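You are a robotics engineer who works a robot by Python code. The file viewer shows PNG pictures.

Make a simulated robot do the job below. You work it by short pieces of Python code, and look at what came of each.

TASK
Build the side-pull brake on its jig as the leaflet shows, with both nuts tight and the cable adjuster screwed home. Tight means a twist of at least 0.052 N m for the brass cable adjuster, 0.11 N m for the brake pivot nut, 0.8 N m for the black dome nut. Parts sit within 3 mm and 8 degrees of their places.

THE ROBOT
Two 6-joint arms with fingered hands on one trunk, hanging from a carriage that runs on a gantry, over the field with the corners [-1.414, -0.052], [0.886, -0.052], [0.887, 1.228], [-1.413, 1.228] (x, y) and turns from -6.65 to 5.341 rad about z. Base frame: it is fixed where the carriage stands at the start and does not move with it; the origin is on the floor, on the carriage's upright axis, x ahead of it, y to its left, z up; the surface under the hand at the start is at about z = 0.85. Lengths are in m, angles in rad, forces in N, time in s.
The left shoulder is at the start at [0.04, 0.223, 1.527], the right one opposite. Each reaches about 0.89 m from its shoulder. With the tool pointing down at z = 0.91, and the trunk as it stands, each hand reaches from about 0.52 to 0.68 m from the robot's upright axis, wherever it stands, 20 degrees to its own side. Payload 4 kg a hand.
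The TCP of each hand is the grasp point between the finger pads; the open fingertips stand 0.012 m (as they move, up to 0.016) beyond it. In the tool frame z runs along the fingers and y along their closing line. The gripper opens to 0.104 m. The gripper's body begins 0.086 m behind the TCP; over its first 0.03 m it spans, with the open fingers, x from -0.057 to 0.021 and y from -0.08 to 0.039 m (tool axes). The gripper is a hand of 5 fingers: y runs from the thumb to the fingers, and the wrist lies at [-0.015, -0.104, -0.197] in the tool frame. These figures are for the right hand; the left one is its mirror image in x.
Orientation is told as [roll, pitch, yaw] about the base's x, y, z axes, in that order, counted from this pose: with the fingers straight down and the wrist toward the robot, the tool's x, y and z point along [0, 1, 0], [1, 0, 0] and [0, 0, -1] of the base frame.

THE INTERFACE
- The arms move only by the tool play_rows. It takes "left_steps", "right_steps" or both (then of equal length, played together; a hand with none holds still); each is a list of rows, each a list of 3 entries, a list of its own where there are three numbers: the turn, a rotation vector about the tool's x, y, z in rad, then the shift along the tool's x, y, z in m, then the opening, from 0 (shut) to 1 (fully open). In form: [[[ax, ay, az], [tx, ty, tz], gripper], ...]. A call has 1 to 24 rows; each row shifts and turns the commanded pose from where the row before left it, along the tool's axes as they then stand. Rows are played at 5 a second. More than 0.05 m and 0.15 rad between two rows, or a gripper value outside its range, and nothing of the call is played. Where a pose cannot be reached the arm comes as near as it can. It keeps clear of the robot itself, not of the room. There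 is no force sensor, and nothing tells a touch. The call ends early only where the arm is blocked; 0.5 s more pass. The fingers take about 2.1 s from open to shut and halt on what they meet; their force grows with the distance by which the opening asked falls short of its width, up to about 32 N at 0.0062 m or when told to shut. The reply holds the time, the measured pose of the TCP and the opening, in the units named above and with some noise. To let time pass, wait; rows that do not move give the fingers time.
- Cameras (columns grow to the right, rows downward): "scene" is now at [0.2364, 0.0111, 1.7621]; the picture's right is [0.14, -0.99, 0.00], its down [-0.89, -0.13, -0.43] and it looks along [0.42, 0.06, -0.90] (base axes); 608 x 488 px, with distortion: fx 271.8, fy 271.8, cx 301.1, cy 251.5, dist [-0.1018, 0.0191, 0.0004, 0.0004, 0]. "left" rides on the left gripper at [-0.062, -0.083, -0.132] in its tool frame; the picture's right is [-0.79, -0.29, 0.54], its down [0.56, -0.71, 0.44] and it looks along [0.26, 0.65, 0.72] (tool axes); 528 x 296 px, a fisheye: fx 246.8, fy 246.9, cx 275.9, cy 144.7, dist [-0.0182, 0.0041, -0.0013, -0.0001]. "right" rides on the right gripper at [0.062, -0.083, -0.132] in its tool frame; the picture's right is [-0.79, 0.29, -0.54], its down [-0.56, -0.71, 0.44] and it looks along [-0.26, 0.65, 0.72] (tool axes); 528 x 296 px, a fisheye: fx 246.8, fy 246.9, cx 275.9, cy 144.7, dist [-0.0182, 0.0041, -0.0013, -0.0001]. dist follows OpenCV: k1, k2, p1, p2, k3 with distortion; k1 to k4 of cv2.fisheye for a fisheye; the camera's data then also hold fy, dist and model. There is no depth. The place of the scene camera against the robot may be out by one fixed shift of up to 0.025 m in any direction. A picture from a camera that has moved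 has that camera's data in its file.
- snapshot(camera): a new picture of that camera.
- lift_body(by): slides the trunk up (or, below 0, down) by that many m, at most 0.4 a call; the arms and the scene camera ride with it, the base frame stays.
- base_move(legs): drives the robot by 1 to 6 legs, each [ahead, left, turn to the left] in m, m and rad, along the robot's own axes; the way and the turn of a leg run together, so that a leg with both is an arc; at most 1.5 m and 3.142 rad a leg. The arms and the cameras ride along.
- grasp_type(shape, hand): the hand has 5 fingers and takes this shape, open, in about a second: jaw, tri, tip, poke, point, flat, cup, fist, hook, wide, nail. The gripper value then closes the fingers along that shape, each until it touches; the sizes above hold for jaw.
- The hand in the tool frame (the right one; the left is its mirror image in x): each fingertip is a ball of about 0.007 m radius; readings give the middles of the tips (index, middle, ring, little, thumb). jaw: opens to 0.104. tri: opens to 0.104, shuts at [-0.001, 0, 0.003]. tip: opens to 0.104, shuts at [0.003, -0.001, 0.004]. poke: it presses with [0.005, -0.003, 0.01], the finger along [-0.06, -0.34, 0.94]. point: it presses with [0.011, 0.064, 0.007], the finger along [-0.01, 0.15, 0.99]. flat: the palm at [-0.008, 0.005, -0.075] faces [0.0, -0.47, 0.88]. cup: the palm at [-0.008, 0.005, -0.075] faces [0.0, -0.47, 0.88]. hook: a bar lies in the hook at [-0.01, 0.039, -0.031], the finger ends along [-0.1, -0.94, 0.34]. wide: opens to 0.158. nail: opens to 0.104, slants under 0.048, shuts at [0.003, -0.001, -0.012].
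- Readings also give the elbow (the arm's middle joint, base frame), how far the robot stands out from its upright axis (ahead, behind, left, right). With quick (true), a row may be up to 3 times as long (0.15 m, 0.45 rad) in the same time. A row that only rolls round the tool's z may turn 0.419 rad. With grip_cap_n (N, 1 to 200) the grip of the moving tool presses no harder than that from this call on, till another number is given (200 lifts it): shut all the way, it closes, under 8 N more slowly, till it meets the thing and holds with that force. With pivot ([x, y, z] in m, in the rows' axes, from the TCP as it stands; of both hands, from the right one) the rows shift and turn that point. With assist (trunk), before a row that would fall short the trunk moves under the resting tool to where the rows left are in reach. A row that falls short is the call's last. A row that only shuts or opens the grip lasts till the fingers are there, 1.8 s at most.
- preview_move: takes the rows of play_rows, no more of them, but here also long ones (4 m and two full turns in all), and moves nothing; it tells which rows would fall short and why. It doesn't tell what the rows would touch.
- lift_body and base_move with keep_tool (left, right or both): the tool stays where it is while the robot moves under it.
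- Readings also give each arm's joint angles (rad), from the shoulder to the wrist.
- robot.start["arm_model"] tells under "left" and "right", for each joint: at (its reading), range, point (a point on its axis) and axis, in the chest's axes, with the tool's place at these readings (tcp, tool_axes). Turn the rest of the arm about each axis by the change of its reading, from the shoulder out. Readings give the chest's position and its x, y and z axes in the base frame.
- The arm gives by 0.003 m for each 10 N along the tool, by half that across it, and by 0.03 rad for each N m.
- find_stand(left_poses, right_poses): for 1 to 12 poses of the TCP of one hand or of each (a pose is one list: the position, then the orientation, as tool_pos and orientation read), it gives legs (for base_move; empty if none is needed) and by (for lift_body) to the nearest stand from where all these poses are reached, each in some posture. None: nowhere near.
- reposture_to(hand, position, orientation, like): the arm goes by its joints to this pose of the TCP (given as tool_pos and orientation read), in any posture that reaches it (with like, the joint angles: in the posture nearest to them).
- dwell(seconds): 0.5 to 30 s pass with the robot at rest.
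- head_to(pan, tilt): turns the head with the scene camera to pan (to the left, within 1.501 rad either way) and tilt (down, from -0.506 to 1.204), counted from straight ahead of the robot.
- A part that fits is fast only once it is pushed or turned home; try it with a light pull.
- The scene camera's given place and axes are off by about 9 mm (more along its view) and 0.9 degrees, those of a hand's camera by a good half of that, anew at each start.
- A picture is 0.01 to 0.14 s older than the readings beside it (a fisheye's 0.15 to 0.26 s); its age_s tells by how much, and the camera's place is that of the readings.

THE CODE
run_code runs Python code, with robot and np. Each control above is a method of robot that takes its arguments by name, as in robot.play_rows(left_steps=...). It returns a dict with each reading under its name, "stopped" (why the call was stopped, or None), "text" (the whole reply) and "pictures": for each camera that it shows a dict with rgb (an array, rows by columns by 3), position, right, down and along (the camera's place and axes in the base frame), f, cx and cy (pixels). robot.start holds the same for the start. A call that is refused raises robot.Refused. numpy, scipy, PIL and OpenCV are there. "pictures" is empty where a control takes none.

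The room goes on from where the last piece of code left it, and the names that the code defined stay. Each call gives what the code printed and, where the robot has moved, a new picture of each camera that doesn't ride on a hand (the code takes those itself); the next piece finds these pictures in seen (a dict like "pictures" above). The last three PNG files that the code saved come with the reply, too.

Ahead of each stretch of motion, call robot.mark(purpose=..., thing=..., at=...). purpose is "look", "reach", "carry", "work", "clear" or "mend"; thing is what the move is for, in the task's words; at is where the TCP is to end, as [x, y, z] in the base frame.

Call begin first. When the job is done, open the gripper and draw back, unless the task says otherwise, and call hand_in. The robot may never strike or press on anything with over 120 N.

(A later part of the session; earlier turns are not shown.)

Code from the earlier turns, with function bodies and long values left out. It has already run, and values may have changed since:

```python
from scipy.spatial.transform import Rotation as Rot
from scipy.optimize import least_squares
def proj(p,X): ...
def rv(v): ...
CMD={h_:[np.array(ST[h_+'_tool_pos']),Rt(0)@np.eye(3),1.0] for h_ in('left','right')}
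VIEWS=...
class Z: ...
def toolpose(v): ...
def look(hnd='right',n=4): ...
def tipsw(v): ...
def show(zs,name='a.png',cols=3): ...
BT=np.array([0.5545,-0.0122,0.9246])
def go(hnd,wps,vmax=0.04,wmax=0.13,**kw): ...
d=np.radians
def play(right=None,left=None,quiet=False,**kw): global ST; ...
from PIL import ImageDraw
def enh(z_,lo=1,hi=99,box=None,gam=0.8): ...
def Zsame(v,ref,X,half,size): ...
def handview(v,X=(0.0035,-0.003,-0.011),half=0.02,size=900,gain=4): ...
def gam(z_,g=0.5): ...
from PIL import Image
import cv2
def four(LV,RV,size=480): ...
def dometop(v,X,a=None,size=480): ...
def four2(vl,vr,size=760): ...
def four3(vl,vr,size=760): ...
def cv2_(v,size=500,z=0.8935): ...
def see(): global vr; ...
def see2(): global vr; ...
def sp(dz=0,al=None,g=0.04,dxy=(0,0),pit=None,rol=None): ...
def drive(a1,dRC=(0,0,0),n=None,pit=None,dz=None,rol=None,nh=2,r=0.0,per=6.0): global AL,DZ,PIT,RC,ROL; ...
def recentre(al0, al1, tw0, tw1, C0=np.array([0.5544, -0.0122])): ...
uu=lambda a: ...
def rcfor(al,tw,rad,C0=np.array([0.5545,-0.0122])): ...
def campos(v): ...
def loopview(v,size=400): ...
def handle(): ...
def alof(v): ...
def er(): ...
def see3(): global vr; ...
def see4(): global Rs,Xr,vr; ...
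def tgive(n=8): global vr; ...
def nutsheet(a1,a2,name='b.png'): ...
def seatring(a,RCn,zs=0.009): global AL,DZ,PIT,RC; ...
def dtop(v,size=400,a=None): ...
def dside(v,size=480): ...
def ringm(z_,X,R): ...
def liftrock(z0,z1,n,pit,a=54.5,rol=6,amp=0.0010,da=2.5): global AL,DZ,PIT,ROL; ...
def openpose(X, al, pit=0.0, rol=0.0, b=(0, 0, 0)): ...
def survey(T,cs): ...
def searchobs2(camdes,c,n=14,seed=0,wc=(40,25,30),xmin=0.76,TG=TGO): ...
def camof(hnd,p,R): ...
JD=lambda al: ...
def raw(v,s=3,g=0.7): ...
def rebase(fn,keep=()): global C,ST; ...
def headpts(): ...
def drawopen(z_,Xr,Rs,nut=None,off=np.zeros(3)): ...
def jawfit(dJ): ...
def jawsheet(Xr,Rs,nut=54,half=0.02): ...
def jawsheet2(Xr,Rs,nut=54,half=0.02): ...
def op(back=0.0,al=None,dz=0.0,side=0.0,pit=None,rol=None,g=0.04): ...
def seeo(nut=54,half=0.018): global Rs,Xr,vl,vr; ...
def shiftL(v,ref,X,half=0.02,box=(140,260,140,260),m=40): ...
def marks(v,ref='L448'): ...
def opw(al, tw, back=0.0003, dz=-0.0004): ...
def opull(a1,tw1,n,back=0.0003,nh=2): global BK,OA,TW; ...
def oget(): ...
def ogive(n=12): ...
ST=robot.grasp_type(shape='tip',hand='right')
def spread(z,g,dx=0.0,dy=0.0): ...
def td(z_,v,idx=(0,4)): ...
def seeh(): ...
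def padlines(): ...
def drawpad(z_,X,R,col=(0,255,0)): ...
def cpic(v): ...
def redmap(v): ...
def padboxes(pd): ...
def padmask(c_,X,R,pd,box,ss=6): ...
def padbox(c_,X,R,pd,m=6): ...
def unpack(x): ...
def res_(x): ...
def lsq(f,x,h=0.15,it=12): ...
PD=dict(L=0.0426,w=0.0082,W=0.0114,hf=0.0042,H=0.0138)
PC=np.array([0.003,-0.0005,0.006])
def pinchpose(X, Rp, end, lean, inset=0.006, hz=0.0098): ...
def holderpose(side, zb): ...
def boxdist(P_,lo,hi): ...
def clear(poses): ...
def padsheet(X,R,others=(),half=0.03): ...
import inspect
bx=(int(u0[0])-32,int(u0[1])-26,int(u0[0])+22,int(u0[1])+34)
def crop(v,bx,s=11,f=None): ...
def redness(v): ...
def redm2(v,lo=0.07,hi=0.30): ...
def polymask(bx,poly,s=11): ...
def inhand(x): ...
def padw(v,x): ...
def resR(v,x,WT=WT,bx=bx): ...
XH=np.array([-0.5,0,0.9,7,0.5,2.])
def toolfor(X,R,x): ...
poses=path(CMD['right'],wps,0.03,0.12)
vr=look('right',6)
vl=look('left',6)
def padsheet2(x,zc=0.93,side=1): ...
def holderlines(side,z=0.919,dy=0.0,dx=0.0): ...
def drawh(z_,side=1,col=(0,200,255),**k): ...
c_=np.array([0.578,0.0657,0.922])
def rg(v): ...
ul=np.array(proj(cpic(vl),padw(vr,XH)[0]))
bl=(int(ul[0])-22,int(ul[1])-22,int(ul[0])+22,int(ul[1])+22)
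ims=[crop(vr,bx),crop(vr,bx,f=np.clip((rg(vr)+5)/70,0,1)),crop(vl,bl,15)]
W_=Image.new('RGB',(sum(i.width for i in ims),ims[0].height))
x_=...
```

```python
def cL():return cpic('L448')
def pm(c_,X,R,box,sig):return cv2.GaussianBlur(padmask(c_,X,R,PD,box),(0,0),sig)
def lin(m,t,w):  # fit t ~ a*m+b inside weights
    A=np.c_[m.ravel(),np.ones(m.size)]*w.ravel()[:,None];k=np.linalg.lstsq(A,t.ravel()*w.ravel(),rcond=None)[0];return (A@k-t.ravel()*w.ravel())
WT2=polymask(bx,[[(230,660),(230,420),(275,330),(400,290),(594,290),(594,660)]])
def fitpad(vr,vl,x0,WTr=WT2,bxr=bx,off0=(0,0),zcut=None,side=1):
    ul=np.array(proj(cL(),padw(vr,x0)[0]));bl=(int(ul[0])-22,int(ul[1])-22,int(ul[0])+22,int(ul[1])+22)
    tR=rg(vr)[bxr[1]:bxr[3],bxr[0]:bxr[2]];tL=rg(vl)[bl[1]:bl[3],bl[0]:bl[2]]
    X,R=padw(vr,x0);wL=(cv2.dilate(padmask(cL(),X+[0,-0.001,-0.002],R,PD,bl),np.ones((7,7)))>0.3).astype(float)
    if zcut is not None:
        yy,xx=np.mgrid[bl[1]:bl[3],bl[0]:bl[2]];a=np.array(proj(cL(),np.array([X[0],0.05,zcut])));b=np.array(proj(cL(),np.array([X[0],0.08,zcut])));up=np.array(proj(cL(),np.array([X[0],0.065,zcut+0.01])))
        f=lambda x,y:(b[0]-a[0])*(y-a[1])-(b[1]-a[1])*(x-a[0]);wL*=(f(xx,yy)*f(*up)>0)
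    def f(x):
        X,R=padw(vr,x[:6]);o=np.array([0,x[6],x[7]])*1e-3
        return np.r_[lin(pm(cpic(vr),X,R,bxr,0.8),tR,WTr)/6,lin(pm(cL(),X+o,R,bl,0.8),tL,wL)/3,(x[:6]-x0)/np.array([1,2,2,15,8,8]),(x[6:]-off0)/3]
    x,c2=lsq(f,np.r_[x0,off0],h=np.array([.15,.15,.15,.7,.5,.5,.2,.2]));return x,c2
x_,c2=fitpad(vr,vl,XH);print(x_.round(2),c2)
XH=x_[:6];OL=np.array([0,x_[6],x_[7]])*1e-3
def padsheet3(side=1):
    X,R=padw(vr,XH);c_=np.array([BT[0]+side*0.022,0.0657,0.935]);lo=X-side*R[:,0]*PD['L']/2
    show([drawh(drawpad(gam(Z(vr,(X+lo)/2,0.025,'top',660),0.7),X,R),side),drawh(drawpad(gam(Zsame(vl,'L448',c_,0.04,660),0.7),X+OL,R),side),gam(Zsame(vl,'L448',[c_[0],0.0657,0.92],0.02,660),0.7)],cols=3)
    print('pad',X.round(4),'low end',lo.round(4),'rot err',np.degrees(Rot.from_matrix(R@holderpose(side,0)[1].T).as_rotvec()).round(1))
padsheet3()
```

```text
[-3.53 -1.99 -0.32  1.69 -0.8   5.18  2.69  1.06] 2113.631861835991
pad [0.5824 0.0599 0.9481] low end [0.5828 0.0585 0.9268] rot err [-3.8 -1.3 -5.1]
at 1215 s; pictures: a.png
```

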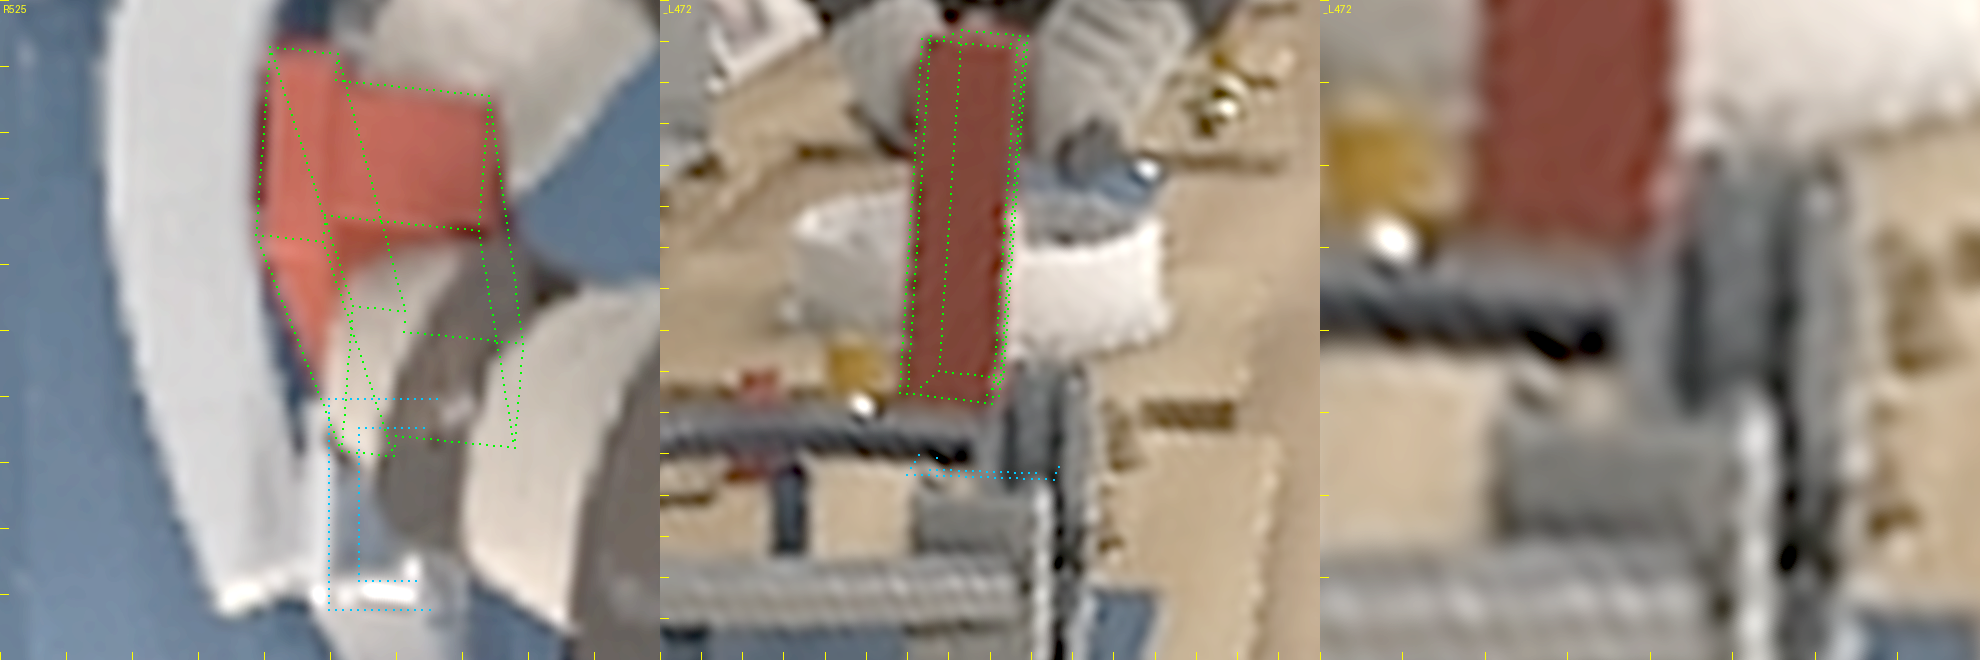

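```python
np.set_printoptions(linewidth=220)
vr=look('right',12)
A=rg(vr)
print('    ',np.arange(251,282))
for y_ in range(183,218):print(y_,' '.join('%3d'%a for a in A[y_,251:282]))
G_=np.array(VIEWS[vr][1]['rgb'],float)[...,1]
for y_ in range(198,222):print(y_,' '.join('%3d'%a for a in G_[y_,251:272]))
```

```text
R526 ['scr_fl', 'scr_fr'] delta [-0.2  1.7 -0.3 -1.  -0.2 -0.3] tool-cmd [ 1.7 -2.3  4.5] [-9.6 -4.7  4.9]
     [251 252 253 254 255 256 257 258 259 260 261 262 263 264 265 266 267 268 269 270 271 272 273 274 275 276 277 278 279 280 281]
183   1  -1  -1  -1  -1  -1  -2  -2   0   1   1   2   3   5   5   6   6   6   6   5   5   6   7   6   6   5   5   5   4   4   4
184   0   0   0   1   3   4   5   5   5   5   4   3   4   5   5   6   6   6   6   6   6   6   6   6   5   5   5   5   4   4   4
185   1   0   1   6  13  17  19  19  18  15  10   6   5   6   7   7   7   8   7   7   7   7   8   7   6   5   5   5   4   4   4
186   0   0   3  12  24  31  33  33  31  26  18  11  10  10  10  11  12  12  13  13  13  13  12  11   8   6   5   4   4   3   4
187   0   0   5  17  32  41  43  42  40  35  28  22  20  20  21  22  22  23  23  22  21  22  21  18  13   8   5   4   4   4   3
188   0   0   5  18  35  44  46  46  43  41  36  34  33  33  34  35  34  34  33  32  32  32  30  26  18   9   5   4   4   3   3
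189   1   1   6  19  35  44  45  45  44  42  41  41  40  41  41  41  41  40  39  38  38  36  35  30  21  11   6   4   4   3   2
190   0   1   7  19  35  43  45  45  44  42  42  42  44  44  44  43  43  42  40  40  38  38  36  31  22  12   6   3   2   1  -1
191   0   2   7  20  35  43  45  45  44  43  43  43  44  44  44  43  43  42  40  39  38  37  35  32  23  13   6   3   1  -1  -3
192   0   2   8  20  35  43  45  44  44  43  43  44  44  44  43  43  42  41  40  39  38  37  35  32  24  14   7   2   0  -3  -5
193   0   2   8  20  35  43  45  44  44  43  43  44  44  43  44  43  42  40  39  38  37  36  34  31  24  14   7   1  -2  -5  -7
194   0   1   7  20  34  43  45  44  44  42  43  43  44  43  44  42  41  40  39  37  36  36  34  31  24  15   7   0  -5  -6  -8
195   0   1   8  20  35  43  45  45  44  43  43  44  44  44  43  42  41  39  38  37  36  34  33  30  24  16   6  -1  -6  -7  -8
196   0   1   8  21  35  44  46  45  44  43  43  44  44  43  43  41  40  39  38  37  35  33  32  30  24  17   8   0  -5  -7  -8
197   0   2   8  20  36  44  47  46  45  44  43  43  44  43  42  41  41  39  37  35  32  30  28  25  22  16   8   2  -3  -5  -7
198   0   1   8  20  35  45  47  47  45  45  43  42  42  42  41  40  38  37  34  31  27  24  20  19  15  12   7   3   0  -4  -5
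199   0   1   7  19  35  45  48  48  46  44  42  40  40  39  38  36  33  30  27  24  20  18  14  12   9   7   5   3   1   0  -3
200   1   1   6  19  35  46  49  49  47  44  40  37  37  36  33  29  25  21  18  15  14  12   9   7   6   5   3   3   2   1   0
201   0   2   5  18  34  47  51  52  49  46  40  36  34  31  26  21  16  13  10  10   9   8   7   5   4   3   3   2   2   3   2
202   0   0   4  15  32  45  51  52  51  47  40  35  30  25  19  14   9   8   7   7   8   6   5   4   3   2   2   2   3   2   2
203   1   1   1  10  24  40  48  51  50  47  41  33  25  18  13   9   7   7   7   7   6   5   5   4   3   3   2   3   2   2   3
204   1   1   0   5  16  32  44  49  49  46  40  31  21  13   9   7   7   7   7   6   6   5   4   4   3   3   2   2   3   3   3
205   1   1   0   1   9  23  37  46  48  46  39  29  18  10   8   7   8   7   6   6   5   4   3   3   3   3   3   3   3   4   5
206   1   0   0  -1   3  14  29  41  47  46  39  27  16   9   8   8   7   8   7   6   4   5   4   4   3   3   2   3   3   5   6
207   0   0  -1  -1  -1   6  20  35  44  44  36  24  14   8   8   8   7   7   7   5   5   5   4   5   4   3   3   3   4   5   5
208   0   0   0  -1  -2   0  11  26  39  41  32  21  11   8   8   8   7   7   6   5   6   6   6   5   4   4   4   4   5   5   6
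209   1   0   0   0  -3  -2   4  17  31  36  30  19  11   9   8   8   7   6   5   5   6   7   6   5   4   4   4   5   5   6   6
210   1   1   0   0  -2  -4  -2   8  22  31  26  17  10   8   8   7   6   5   5   5   6   7   6   5   4   4   5   5   5   5   6
211   1   1   1   0  -1  -4  -4   2  13  24  22  15  10   9   8   8   7   6   5   5   5   6   5   4   4   4   4   6   6   6   5
212   1   1   0   0  -1  -3  -4  -2   6  15  18  14  10   8   8   8   6   5   5   5   5   6   6   5   4   4   5   6   6   5   6
213   1   1   0   1  -1  -1  -3  -4   0   8  12  12  10   9   8   7   6   5   5   5   5   6   6   6   5   5   6   6   7   7   6
214   1   0   0   1   0  -1  -3  -4  -3   2   7   9   9   9   9   7   6   5   5   5   6   6   5   5   5   6   6   7   7   6   6
215   0   0   0   1   1  -1  -3  -3  -3   0   5   7   8   9   8   7   5   4   4   5   6   6   5   5   5   6   6   7   6   7   7
216   0   0   0   0   0   0  -1  -2  -3   0   3   6   8   9   8   7   5   4   3   4   5   4   4   4   5   6   7   7   6   6   7
217   0   0   0   0   1   1   0  -1  -1   1   3   6   8   8   9   7   5   3   3   3   3   4   3   3   4   5   7   7   7   7   7
198  78  70  44  12  26  28  28  28  29  24  26  28  28  27  25  25  26  25  24  21  16
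199  78  72  54  29  28  28  28  28  28  25  21  18  18  18  17  16  17  16  16  18  20
200  78  73  56  31  28  27  28  28  29  26  20  16  15  14  15  16  19  22  24  29  32
201  79  74  60  35  34  32  32  31  31  27  21  16  15  17  20  23  28  33  37  42  46
202  80  77  64  42  37  37  36  33  32  28  22  17  20  23  28  34  39  42  45  50  52
203  78  78  70  47  26  27  30  28  28  28  23  21  30  37  38  42  47  48  54  56  51
204  79  79  74  55  18  24  32  29  28  28  23  25  43  47  47  48  49  54  59  52  38
205  78  79  77  66  21  25  33  30  28  28  27  33  49  53  54  55  55  58  61  47  27
206  78  79  78  72  25  21  29  32  29  27  30  39  52  56  58  59  60  61  59  41  20
207  79  79  79  74  33  18  22  33  30  27  34  46  54  58  58  59  61  65  53  35  20
208  79  78  78  77  47  27  21  29  30  28  42  58  57  61  62  62  63  67  45  28  20
209  80  80  78  78  54  29  15  18  30  28  42  60  62  66  67  65  63  64  37  23  23
210  80  78  78  79  64  36  16  17  27  28  46  69  67  69  69  69  66  49  29  21  24
211  81  80  79  80  69  40  16  16  21  26  49  74  71  70  71  72  69  34  22  22  24
212  81  81  80  80  72  47  23  15  15  24  50  77  74  73  73  73  71  28  21  23  24
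213  81  81  80  78  74  59  39  16  15  22  48  78  74  75  74  72  65  27  23  26  28
214  81  82  81  78  75  63  42  14  16  26  52  82  77  77  77  75  64  27  24  27  28
215  81  81  79  73  73  70  53  17  29  57  77  84  80  79  80  69  45  24  26  29  29
216  80  80  79  73  72  70  58  28  34  67  80  72  83  85  84  69  37  24  26  28  27
217  80  80  79  74  70  68  61  38  27  61  70  48  77  88  88  74  38  25  25  26  24
218  81  80  79  75  70  68  64  45  19  55  66  34  55  76  86  76  38  24  23  24  24
219  81  82  81  76  68  66  65  57  25  57  81  60  20  36  64  70  22  21  23  24  24
220  81  81  80  76  65  63  66  60  47  68  88  82  36  29  43  50  22  22  23  24  24
221  82  81  80  76  65  61  66  64  52  70  87  84  42  38  44  44  22  23  24  24  24
at 1215 s; pictures: none, as the robot has not moved
```

```python
def cross50(row,lo,hi,rising=True):
    t=(lo+hi)/2;r=np.array(row,float)
    for i in range(len(r)-1):
        if (rising and r[i]<t<=r[i+1]) or (not rising and r[i]>=t>r[i+1]):return i+(t-r[i])/(r[i+1]-r[i])
    return np.nan
def linedist(c_,A_,B_,pts):
    ts=np.linspace(-0.2,1.2,30);u_=np.array(proj(c_,A_+(B_-A_)*ts[:,None]));out=[]
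    for p in pts:
        i=min(np.argmin(np.linalg.norm(u_-p,axis=1)),28);e=u_[i+1]-u_[i];e/=np.linalg.norm(e);out.append(e[0]*(p[1]-u_[i][1])-e[1]*(p[0]-u_[i][0]))
    return np.array(out)
def edgesR(v):
    A=rg(v);E={}
    E['long']=[(252+cross50(A[y_,252:262],-3,49),y_) for y_ in range(204,210)]
    E['back']=[(250+cross50(A[y_,250:260],0,46),y_) for y_ in range(189,200)]
    E['foot']=[(x_,182+cross50(A[182:192,x_],-1,45)) for x_ in (257,258)]
    E['side']=[(x_,182+cross50(A[182:192,x_],6,A[190,x_])) for x_ in range(264,273)]
    E['front']=[(272+cross50(A[y_,272:281],2,36,False),y_) for y_ in range(190,193)]
    return E
ER=edgesR(vr);print({k:np.round(a,2).tolist() for k,a in ER.items()})
def leftprof(vl,X,R,zs):
    # left picture: crossing of the pad's two long edges, sampled on the plane x=X[0]
    out=[];A=rg(vl);Gm=np.array(VIEWS[vl][1]['rgb'],np.float32)[...,1]
    from scipy.ndimage import map_coordinates as mc
    for z in zs:
        ys=np.arange(-0.014,0.014,0.0002)+X[1];u_=np.array(proj(cL(),np.c_[np.full(len(ys),X[0]),ys,np.full(len(ys),z)]))
        a=mc(A,[u_[:,1],u_[:,0]],order=1);mid=len(ys)//2;hi=a[mid-8:mid+8].mean()
        l=mid-cross50(a[mid::-1],np.mean(a[12:20]),hi,False);r=mid+cross50(a[mid:],np.mean(a[-20:-12]),hi,False)
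        out.append((z,ys[0]+l*0.0002,ys[0]+r*0.0002))
    return np.array(out)
LP=leftprof(vl,np.array([0.582,0.0625,0.95]),None,np.arange(0.930,0.968,0.003));print((LP*1000).round(1),((LP[:,2]-LP[:,1])*1000).round(1))
print(np.degrees(np.polyfit(LP[:,0],LP[:,1],1)[0]),np.degrees(np.polyfit(LP[:,0],LP[:,2],1)[0]))
```

```text
{'long': [[255.44, 204.0], [256.0, 205.0], [256.6, 206.0], [257.2, 207.0], [257.8, 208.0], [258.43, 209.0]], 'back': [[254.25, 189.0], [254.25, 190.0], [254.2, 191.0], [254.2, 192.0], [254.2, 193.0], [254.21, 194.0], [254.2, 195.0], [254.14, 196.0], [254.19, 197.0], [254.2, 198.0], [254.25, 199.0]], 'foot': [[257.0, 185.21], [258.0, 185.21]], 'side': [[264.0, 187.38], [265.0, 187.31], [266.0, 187.19], [267.0, 187.21], [268.0, 187.09], [269.0, 187.0], [270.0, 187.1], [271.0, 187.09], [272.0, 187.0]], 'front': [[275.3, 190.0], [275.4, 191.0], [275.5, 192.0]]}
[[930.   57.2  68.6]
 [933.   57.   68.3]
 [936.   56.3  68.2]
 [939.   56.2  68.7]
 [942.   56.3  68.9]
 [945.   56.6  69.2]
 [948.   56.7  69.6]
 [951.   56.9  69.8]
 [954.   57.4  69.4]
 [957.   57.5  69.4]
 [960.   57.7  69.9]
 [963.   57.6  70.1]
 [966.   57.7  70.4]] [11.4 11.3 11.9 12.5 12.6 12.6 12.9 12.9 12.1 11.9 12.2 12.5 12.7]
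1.975682333611586 3.259724400218367
at 1215 s; pictures: none, as the robot has not moved
```

```python
def fitlines(v,E,x0,tilt,sd=0.6):
    c_=cpic(v);L=PD['L']
    def f(x):
        X,R=padw(v,x[:6]);W,w,H=x[6:9]*1e-3;P_=lambda *a:X+R@np.array(a)
        r=[linedist(c_,P_(L/2,W/2,0),P_(-L/2,W/2,0),np.array(E['long'])),linedist(c_,P_(L/2,W/2,0),P_(L/2,-W/2,0),np.array(E['back'])),
           linedist(c_,P_(L/2,-W/2,0),P_(L/2,-W/2,0.004),np.array(E['foot'])),linedist(c_,P_(L/2,-w/2,0.004),P_(L/2,-w/2,H),np.array(E['side'])),linedist(c_,P_(L/2,-w/2,H),P_(L/2,w/2,H),np.array(E['front']))]
        e=np.degrees(Rot.from_matrix(R@holderpose(1,0)[1].T).as_rotvec())
        return np.r_[np.concatenate(r)/0.1,(e[0]-tilt)/0.3,x[0]/sd,(x[6]-12)/0.15,(x[7]-9)/1,(x[8]-14)/1]
    s_=least_squares(f,np.r_[x0,12,9,14],diff_step=None,x_scale=1.0);return s_.x,s_.cost
x_,c2=fitlines(vr,ER,np.array([0,0,0.9,3,0,4.]),-2.6);print(x_.round(2),c2)
XH=x_[:6];PD.update(W=round(x_[6]*1e-3,4),w=round(x_[7]*1e-3,4),H=round(x_[8]*1e-3,4))
X,R=padw(vr,XH);OL=np.array([0,np.interp(0.948,LP[:,0],(LP[:,1]+LP[:,2])/2)-0.0003-X[1],-0.002]);print(OL)
padsheet3()
```

```text
[-0.12 -0.11  0.7   2.42  1.19  4.24 11.92  7.88 14.22] 7.411578388673373
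[ 0.      0.0007 -0.002 ]
pad [0.5811 0.0622 0.9512] low end [0.5808 0.0612 0.9299] rot err [-2.7  0.6 -4.3]
at 1215 s; pictures: a.png
```

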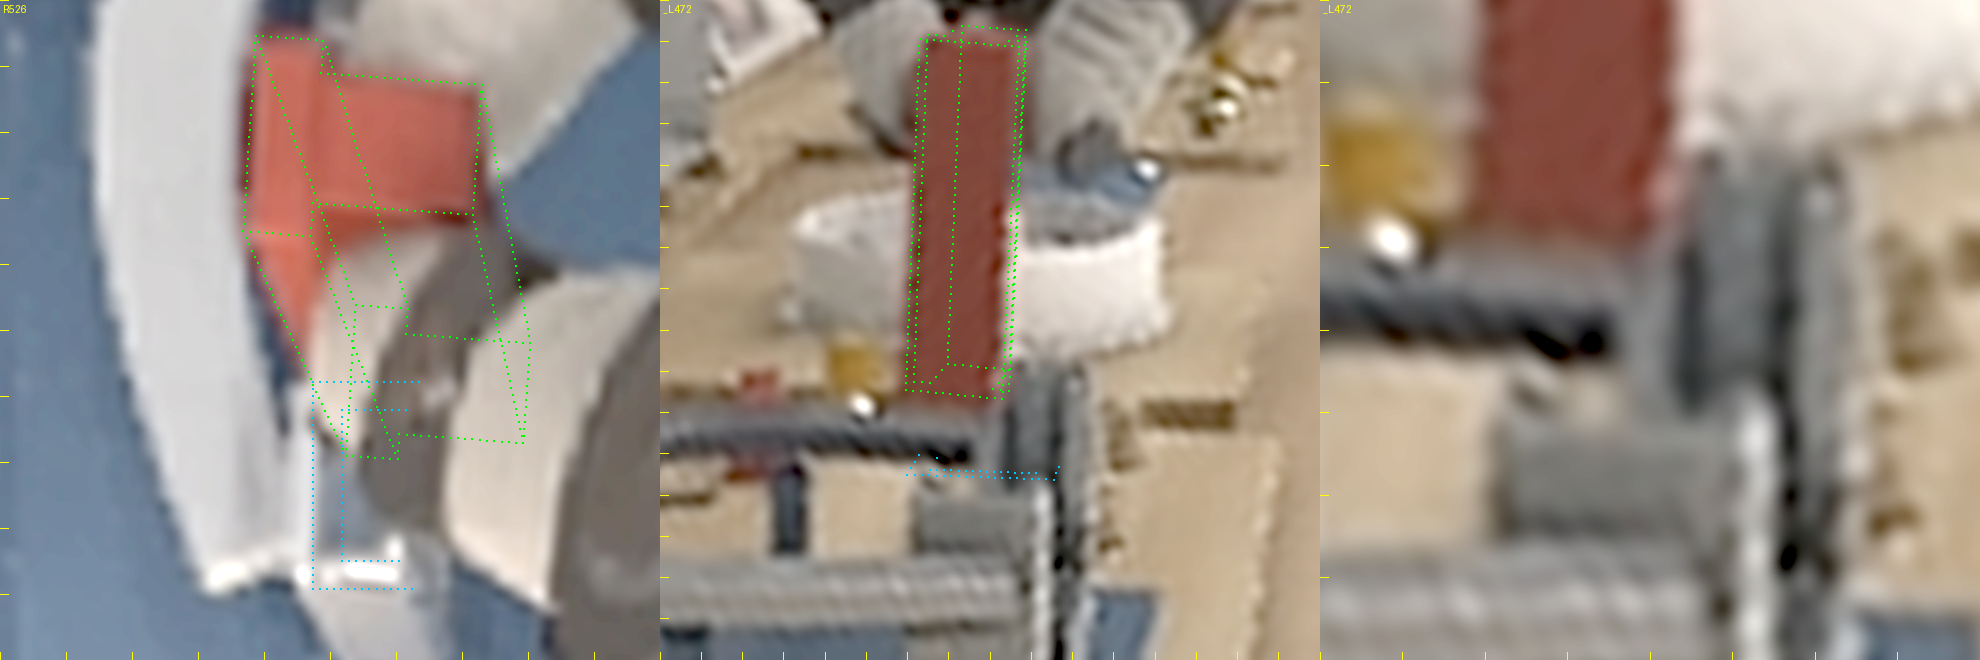

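```python
def movepad(shift,rot=(0,0,0),side=1,step=0.004,extra=()):
    X,R=padw(vr,XH);lo=X-side*R[:,0]*PD['L']/2;pp,RR=toolpose(vr);dR=rv(d(np.array(rot,float)))
    dp=lo+dR@(pp-lo)-pp+np.array(shift)*1e-3
    go('right',[(CMD['right'][0]+dp,dR@CMD['right'][1],None,step)]+list(extra)+[(None,None,None)]*2,quiet=True)
movepad((3.1,4.8,-5.5),(2.7,-0.6,4.3))
vr=look('right',10);vl=look('left',6);marks(vl);print(ST['right_width'])
ER=edgesR(vr);print({k:np.round(np.mean(a,0),2).tolist() for k,a in ER.items()},ER['long'])
padsheet3()
```

```text
R527 ['scr_bl', 'scr_fl', 'scr_fr'] delta [-0.5  0.9 -0.9 -0.5 -0.6 -0.4] tool-cmd [ 2.3 -1.7  3.8] [-6.2 -2.4  8.3]
L473 deck (0.5, 0.8, 0.99) {'dome': (0.6, 0.2, 0.65), 'lever': (0.4, 0.2, 0.96), 'sholder': (-5.5, -2.8, 0.81), 'eye': (-6.4, 1.2, 0.53)}
0.007
{'long': [256.79, 206.5], 'back': [254.39, 194.0], 'foot': [257.5, 185.37], 'side': [268.0, 187.14], 'front': [275.64, 191.0]} [(np.float64(255.53333333333333), 204), (np.float64(256.0), 205), (np.float64(256.42857142857144), 206), (np.float64(257.0), 207), (np.float64(257.57142857142856), 208), (np.float64(258.2307692307692), 209)]
pad [0.5844 0.0668 0.9449] low end [0.5844 0.0668 0.9236] rot err [0.2 0.2 0.2]
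at 1217 s; pictures: scene, a.png
```

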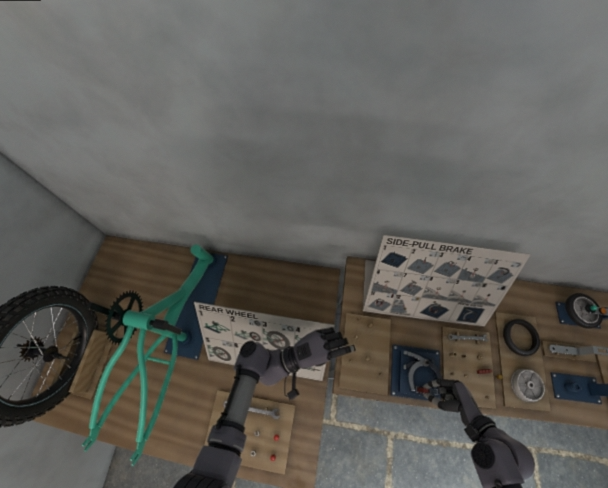

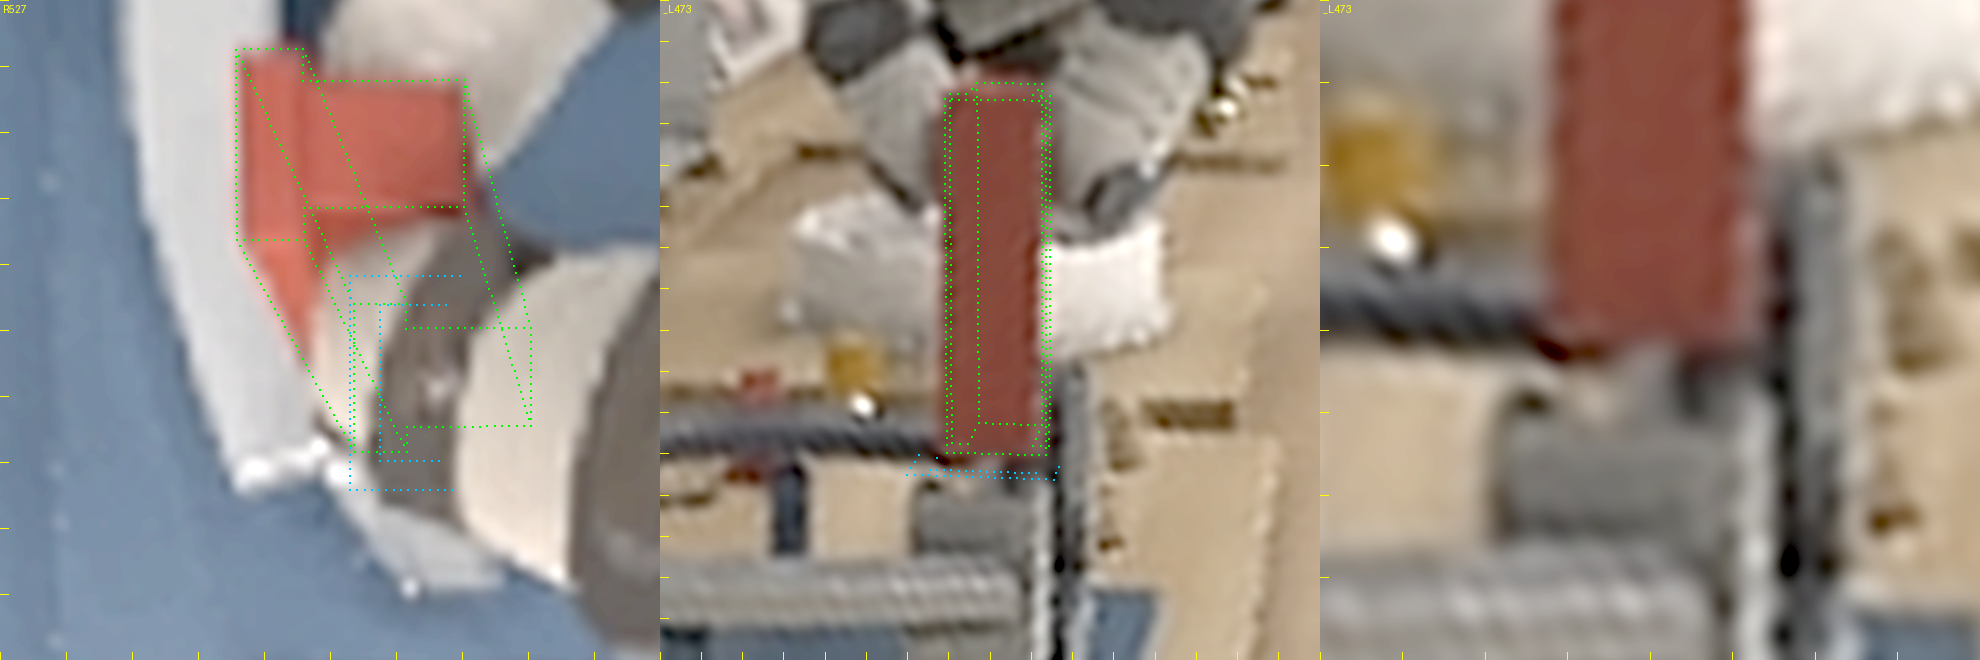

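```python
movepad((-0.2,-0.2,-7.0),step=0.002)
vr=look('right',8);vl=look('left',6);marks(vl);print(ST['right_width'])
def edgerep():
    global ER
    ER=edgesR(vr);print({k:np.round(np.mean(a,0),2).tolist() for k,a in ER.items()},np.round(np.array(ER['long'])[:,0],2))
edgerep();padsheet3()
```

```text
R528 ['scr_bl', 'scr_fl', 'scr_fr'] delta [-1.5  1.3 -0.9 -0.7 -1.2 -0.3] tool-cmd [ 1.9 -1.4  4.6] [-5.5 -2.8  8. ]
L474 deck (0.8, 0.9, 0.99) {'dome': (0.4, 0.4, 0.72), 'lever': (0.3, 0.0, 0.96), 'sholder': (-5.5, -2.9, 0.82), 'eye': (-6.3, 1.5, 0.54)}
0.0063
{'long': [257.62, 206.5], 'back': [254.99, 194.0], 'foot': [257.5, 185.74], 'side': [268.0, 187.28], 'front': [275.91, 191.0]} [256.33 256.85 257.36 257.86 258.4  258.93]
pad [0.5839 0.0669 0.9387] low end [0.5838 0.067  0.9174] rot err [0.2 0.2 0.2]
at 1218 s; pictures: scene, a.png
```

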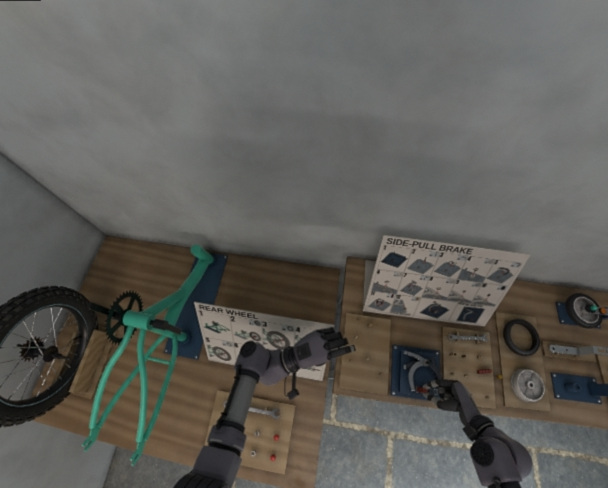

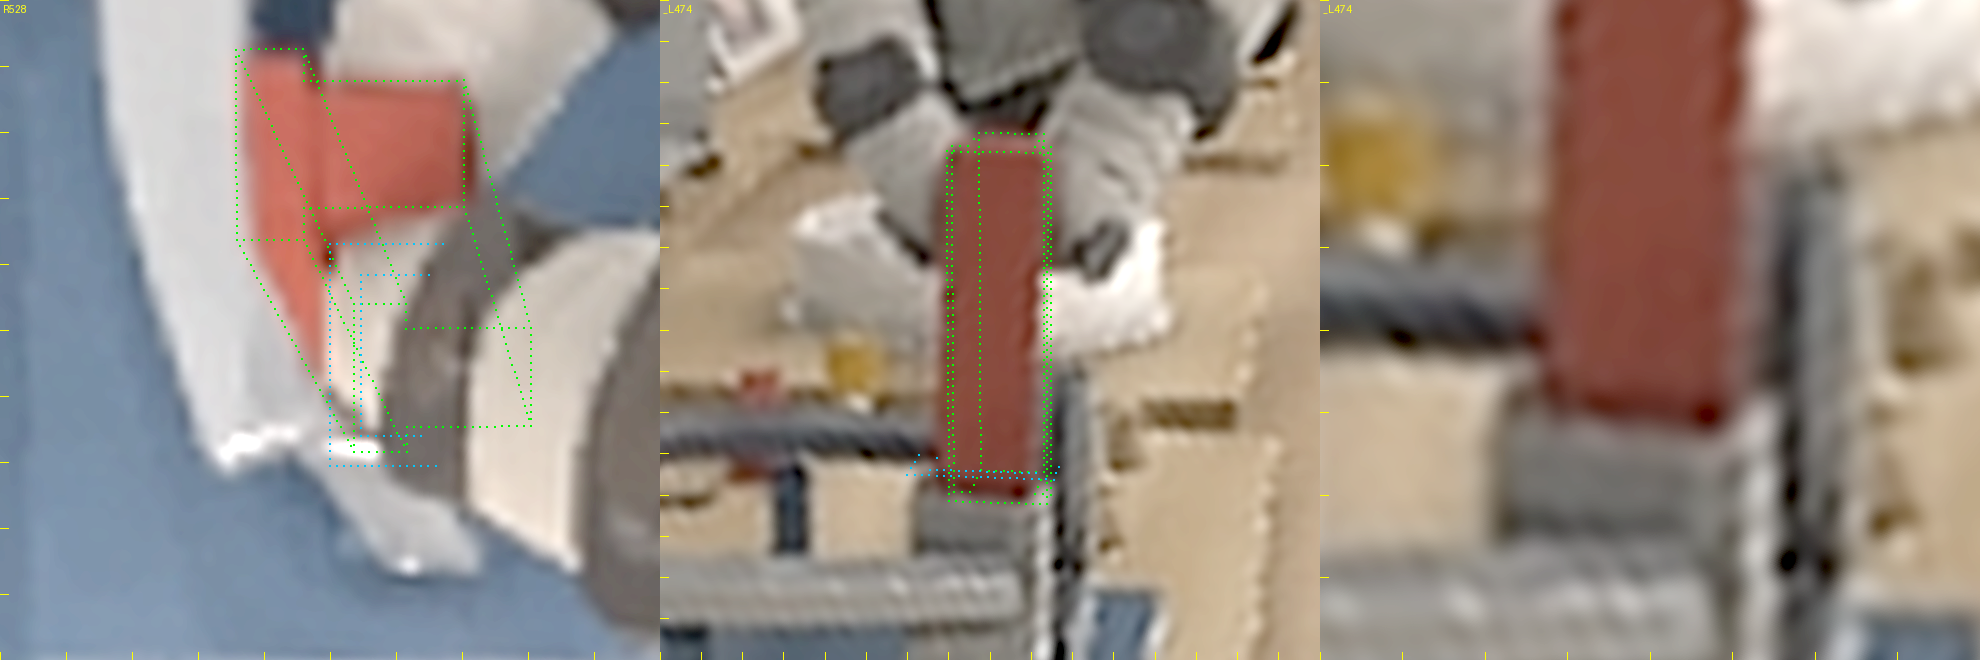

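```python
movepad((0,0,-12.0),step=0.003)
vr=look('right',8);vl=look('left',6);marks(vl);print(ST['right_width'],VIEWS[vr][1]['tips'][[0,4]])
edgerep();padsheet3()
```

```text
R529 ['scr_bl', 'scr_fl', 'scr_fr'] delta [-0.7  1.2 -0.7 -0.7 -0.8 -0.4] tool-cmd [ 1.9 -2.6  3.2] [-4.8 -4.   7.9]
L475 deck (0.8, 0.9, 0.99) {'dome': (0.5, 0.7, 0.72), 'lever': (0.4, 0.5, 0.96), 'sholder': (-5.5, -2.6, 0.82), 'eye': (-5.2, 4.2, 0.44)}
0.0063 [[ 0.0065  0.0057  0.0033]
 [-0.0009 -0.0078  0.0017]]
{'long': [257.4, 206.5], 'back': [254.46, 194.0], 'foot': [257.5, 185.25], 'side': [268.0, 187.16], 'front': [275.72, 191.0]} [256.   256.57 257.13 257.64 258.21 258.85]
pad [0.5839 0.0657 0.9254] low end [0.5839 0.0658 0.9041] rot err [0.2 0.1 0.2]
at 1219 s; pictures: scene, a.png
```

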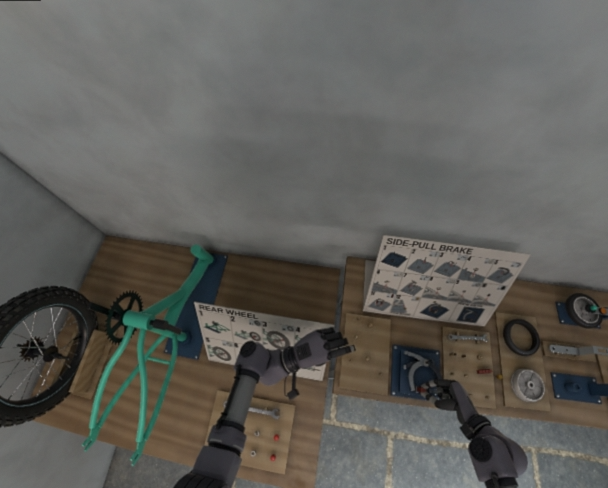

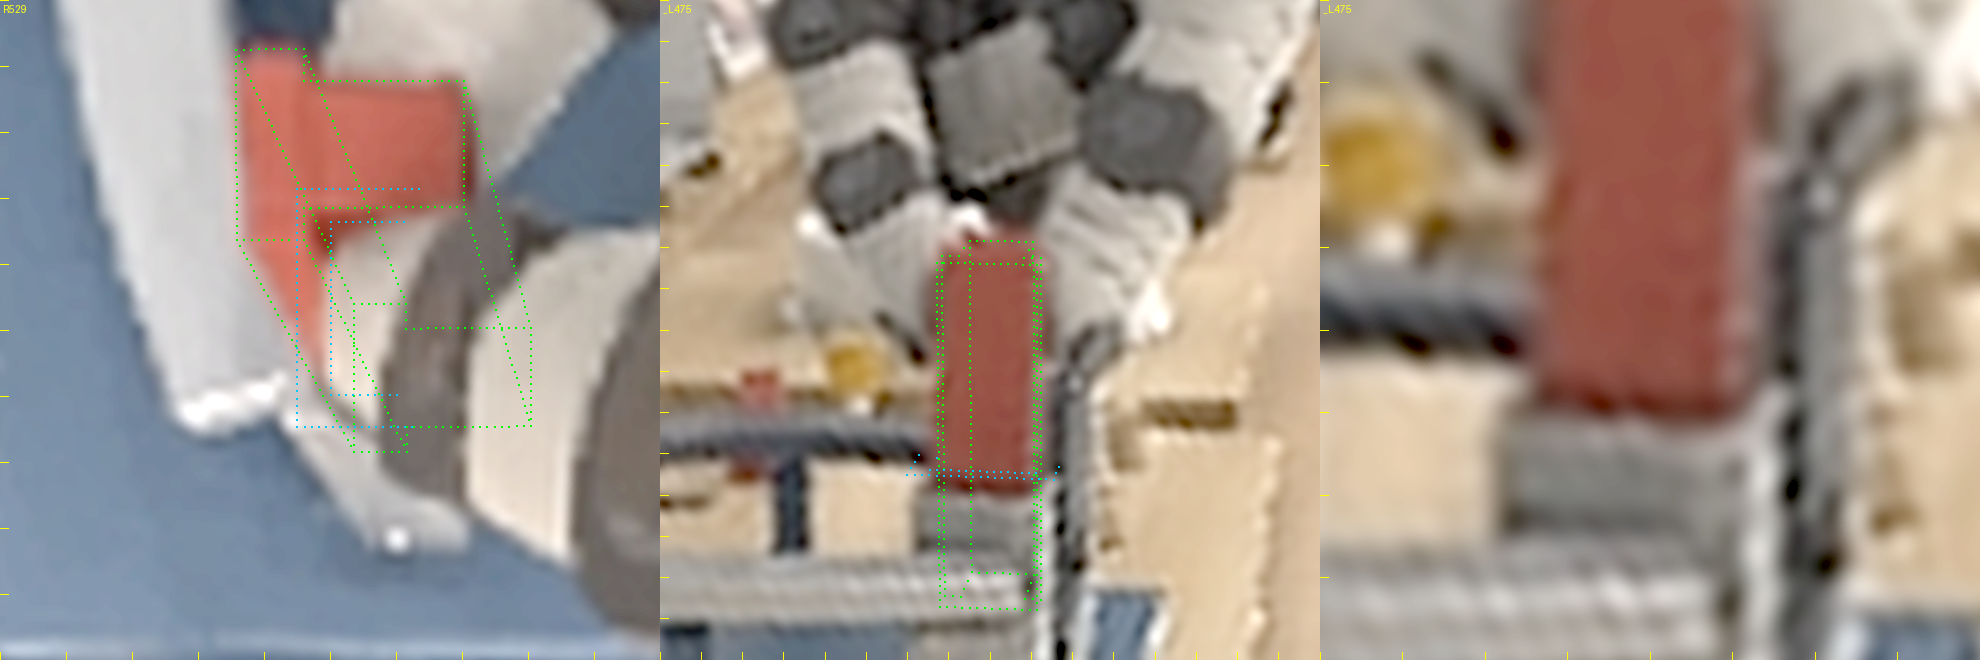

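```python
movepad((0,0.3,-13.0),step=0.004)
vr=look('right',8);vl=look('left',6);marks(vl);print(ST['right_width'],VIEWS[vr][1]['tips'][[0,4]],tipsw(vr)[[0,4]])
edgerep();padsheet3()
```

```text
R530 ['scr_fl', 'scr_fr'] delta [-1.5  1.9 -0.6 -1.2 -1.1 -0.1] tool-cmd [ 1.5 -2.1  3.9] [-6.8 -4.7  8.6]
L476 deck (0.8, 0.8, 0.99) {'dome': (0.7, 0.6, 0.71), 'lever': (0.5, 1.3, 0.93), 'sholder': (-5.4, -2.2, 0.82), 'eye': (-5.5, 3.9, 0.52)}
0.0063 [[ 0.0065  0.0057  0.0033]
 [-0.0009 -0.0078  0.0017]] [[0.5728 0.0584 0.9301]
 [0.5704 0.0736 0.9291]]
{'long': [257.34, 206.5], 'back': [254.61, 194.0], 'foot': [257.5, 184.97], 'side': [268.0, 187.12], 'front': [275.78, 191.0]} [255.85 256.43 257.08 257.58 258.23 258.9 ]
pad [0.5835 0.0664 0.9131] low end [0.5835 0.0665 0.8918] rot err [0.1 0.1 0.2]
at 1220 s; pictures: scene, a.png
```

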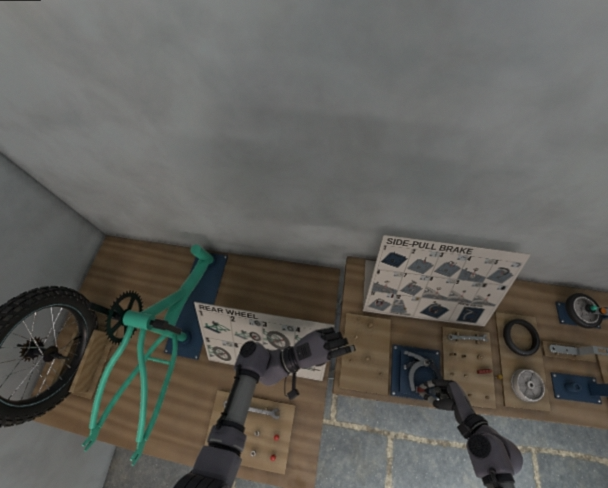

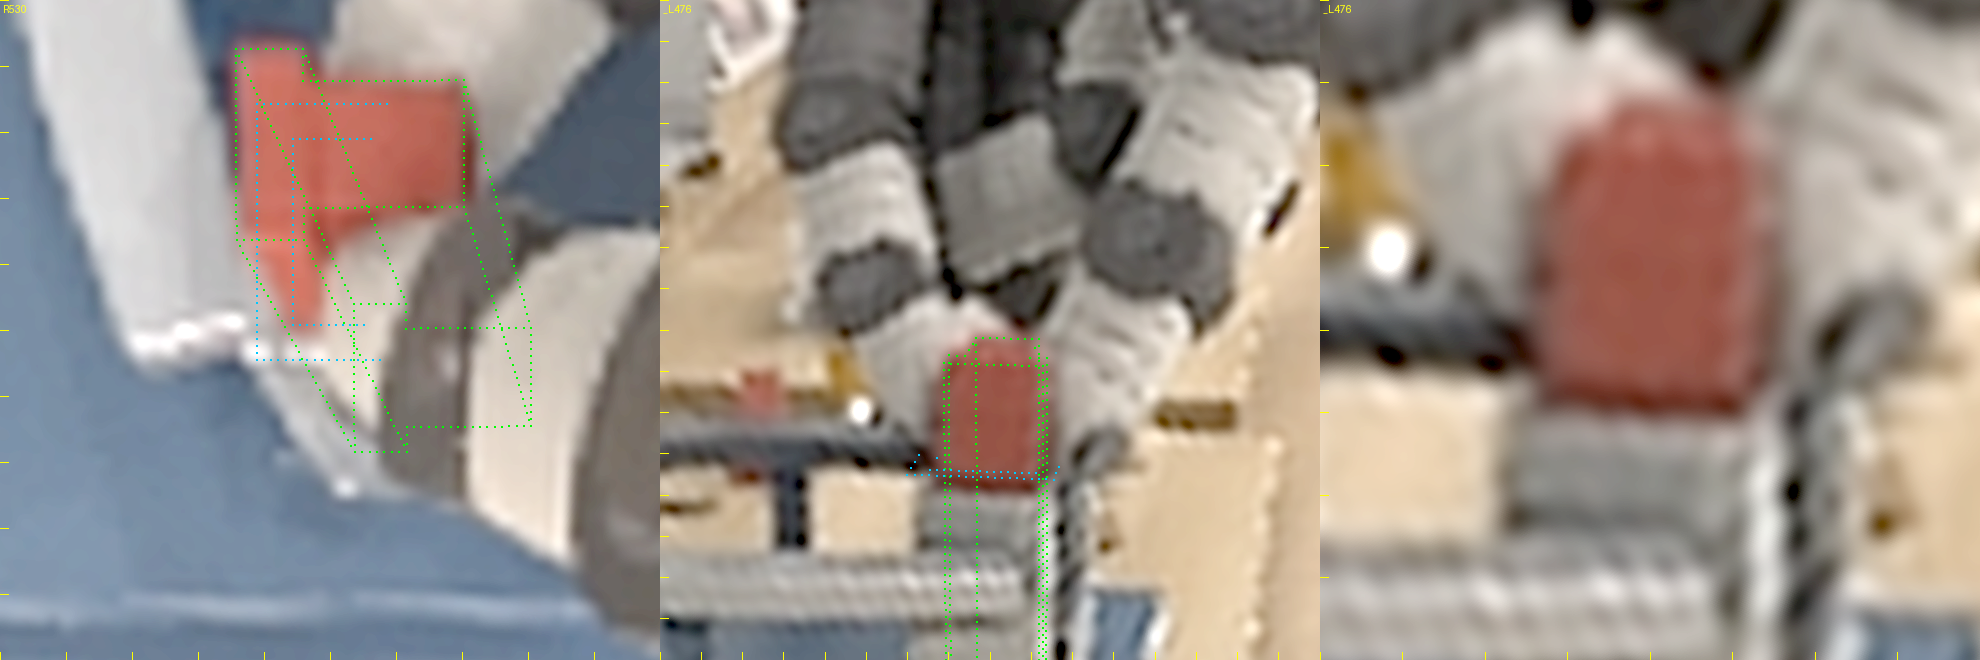

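```python
p_=CMD['right'][0].copy()
robot.mark(purpose='clear',thing='red brake pad',at=list(p_+[0,0,0.016]))
go('right',[(None,None,0.15),(None,None,None),(p_+[-0.001,0,0.016],None,None,0.008),(None,None,None),(None,None,None)],quiet=True)
vr=look('right',8);vl=look('left',6);marks(vl);print(ST['right_width'],tipsw(vr)[[0,4]])
seeh()
```

```text
R531 ['scr_fl', 'scr_fr'] delta [-1.9  1.3 -0.5 -0.8 -1.2  0. ] tool-cmd [ 2.  -2.3  3.2] [-5.8 -3.5  9.4]
L477 deck (0.8, 0.8, 0.99) {'dome': (0.6, 0.3, 0.61), 'lever': (0.6, 1.5, 0.95), 'sholder': (-5.5, -2.2, 0.81), 'eye': (-5.6, 4.1, 0.55)}
0.0137 [[0.5701 0.0507 0.944 ]
 [0.574  0.0808 0.9453]]
at 1223 s; pictures: scene, a.png
```

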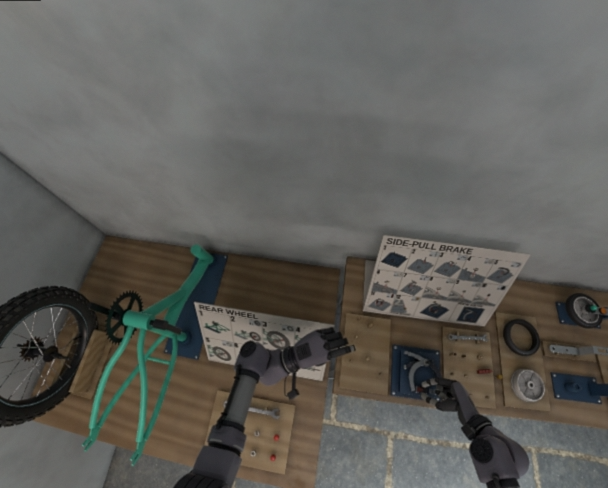

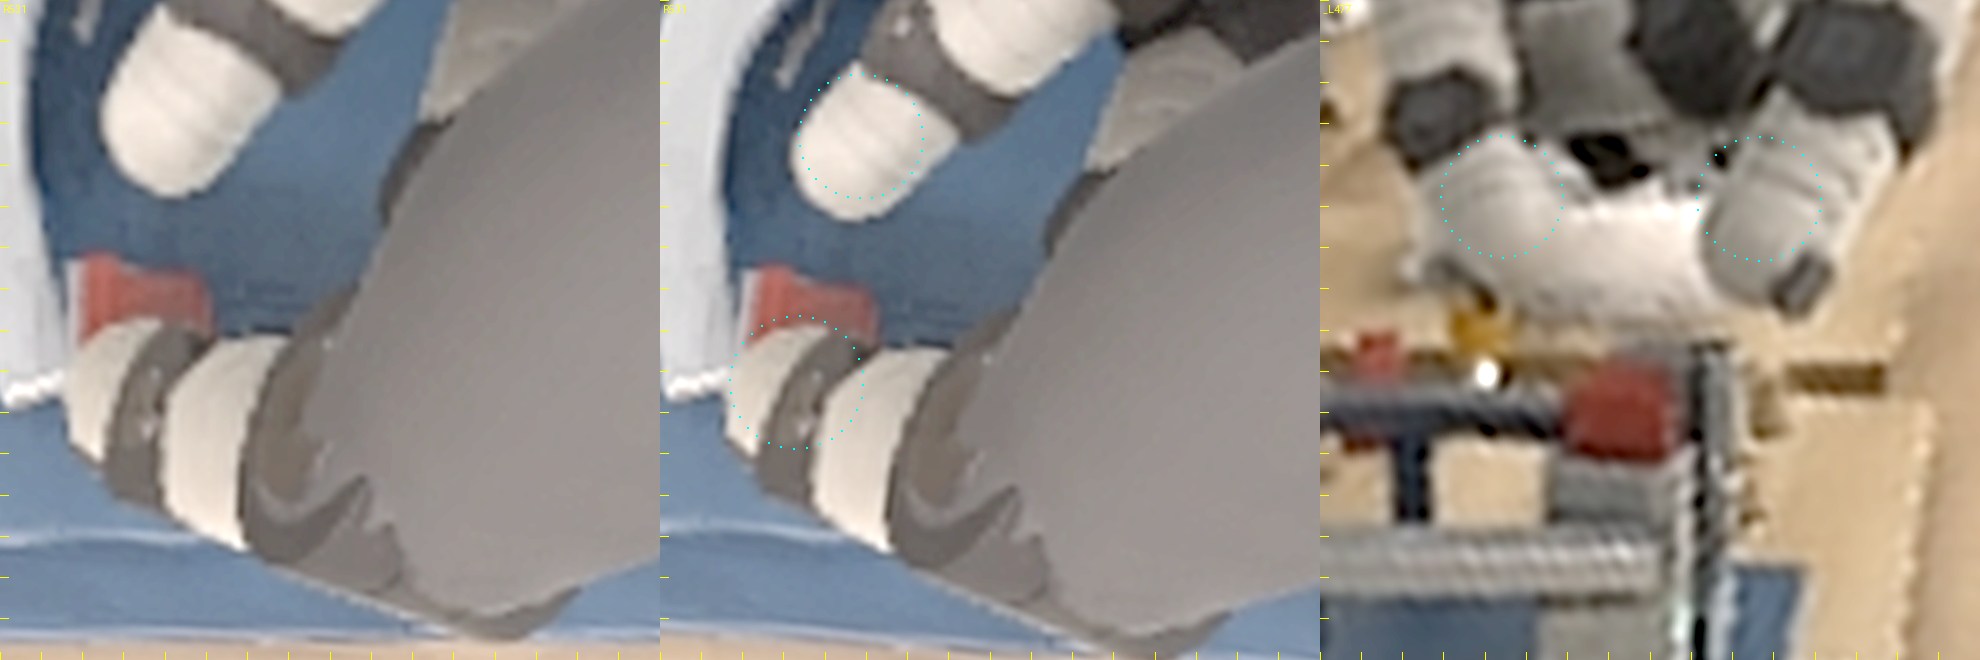

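```python
def protr(v,side=1):
    from scipy.ndimage import map_coordinates as mc
    x=BT[0]+(0.0285 if side>0 else -0.014);zs=np.arange(0.905,0.945,0.0002);A=rg(v);out=[]
    for y in (0.064,0.066,0.068):
        u_=np.array(proj(cL(),np.c_[np.full(len(zs),x),np.full(len(zs),y),zs]));out.append(mc(A,[u_[:,1],u_[:,0]],order=1))
    a=np.mean(out,0);i=np.argmax(a);hi=a[i]
    lo_=i-cross50(a[i::-1],a[:20].mean(),hi,False);up=i+cross50(a[i:],8,hi,False);return round(zs[0]*1000+lo_*0.2,1),round(zs[0]*1000+up*0.2,1),round((up-lo_)*0.2,1)
print(protr('L476'),protr(vl))
p_=CMD['right'][0].copy()
robot.mark(purpose='work',thing='red brake pad',at=list(p_+[0.0075,0,-0.014]))
go('right',[(p_+[0.0075,0.0005,0],None,0.0),(None,None,None),(None,None,None),(p_+[0.0075,0.0005,-0.008],None,None,0.004),(None,None,None),(None,None,None)],quiet=True)
vr=look('right',8);vl=look('left',6);marks(vl);print(ST['right_width'],tipsw(vr)[[0,4]],protr(vl),(np.array(ST['right_tool_pos'])-CMD['right'][0])*1000)
def seep(side=1):
    c_=[BT[0]+side*0.022,0.066,0.925]
    show([gam(Z(vr,c_,0.025,'top',660),0.7),td(gam(Zsame(vl,'L448',c_,0.025,660),0.7),vr),gam(Zsame(vl,'L448',[0.56,0.02,0.91],0.075,660),0.7)],cols=3)
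seep()
```

```text
(np.float64(917.3), np.float64(935.8), np.float64(18.5)) (np.float64(917.1), np.float64(927.8), np.float64(10.7))
R532 ['scr_bl', 'scr_fl', 'scr_fr'] delta [-1.6  1.7 -1.3 -1.1 -1.3 -0.2] tool-cmd [ 1.6 -2.2  4.8] [-4.6 -2.3  7.9]
L478 deck (0.7, 0.8, 0.99) {'dome': (0.7, 0.5, 0.68), 'lever': (0.8, 1.3, 0.94), 'sholder': (-5.3, -2.3, 0.81), 'eye': (-5.5, 3.8, 0.52)}
0.0 [[0.5814 0.0631 0.9391]
 [0.5779 0.0736 0.9376]] (np.float64(916.8), np.float64(925.3), np.float64(8.5)) [ 1.9579 -1.512   3.3225]
at 1225 s; pictures: scene, a.png
```

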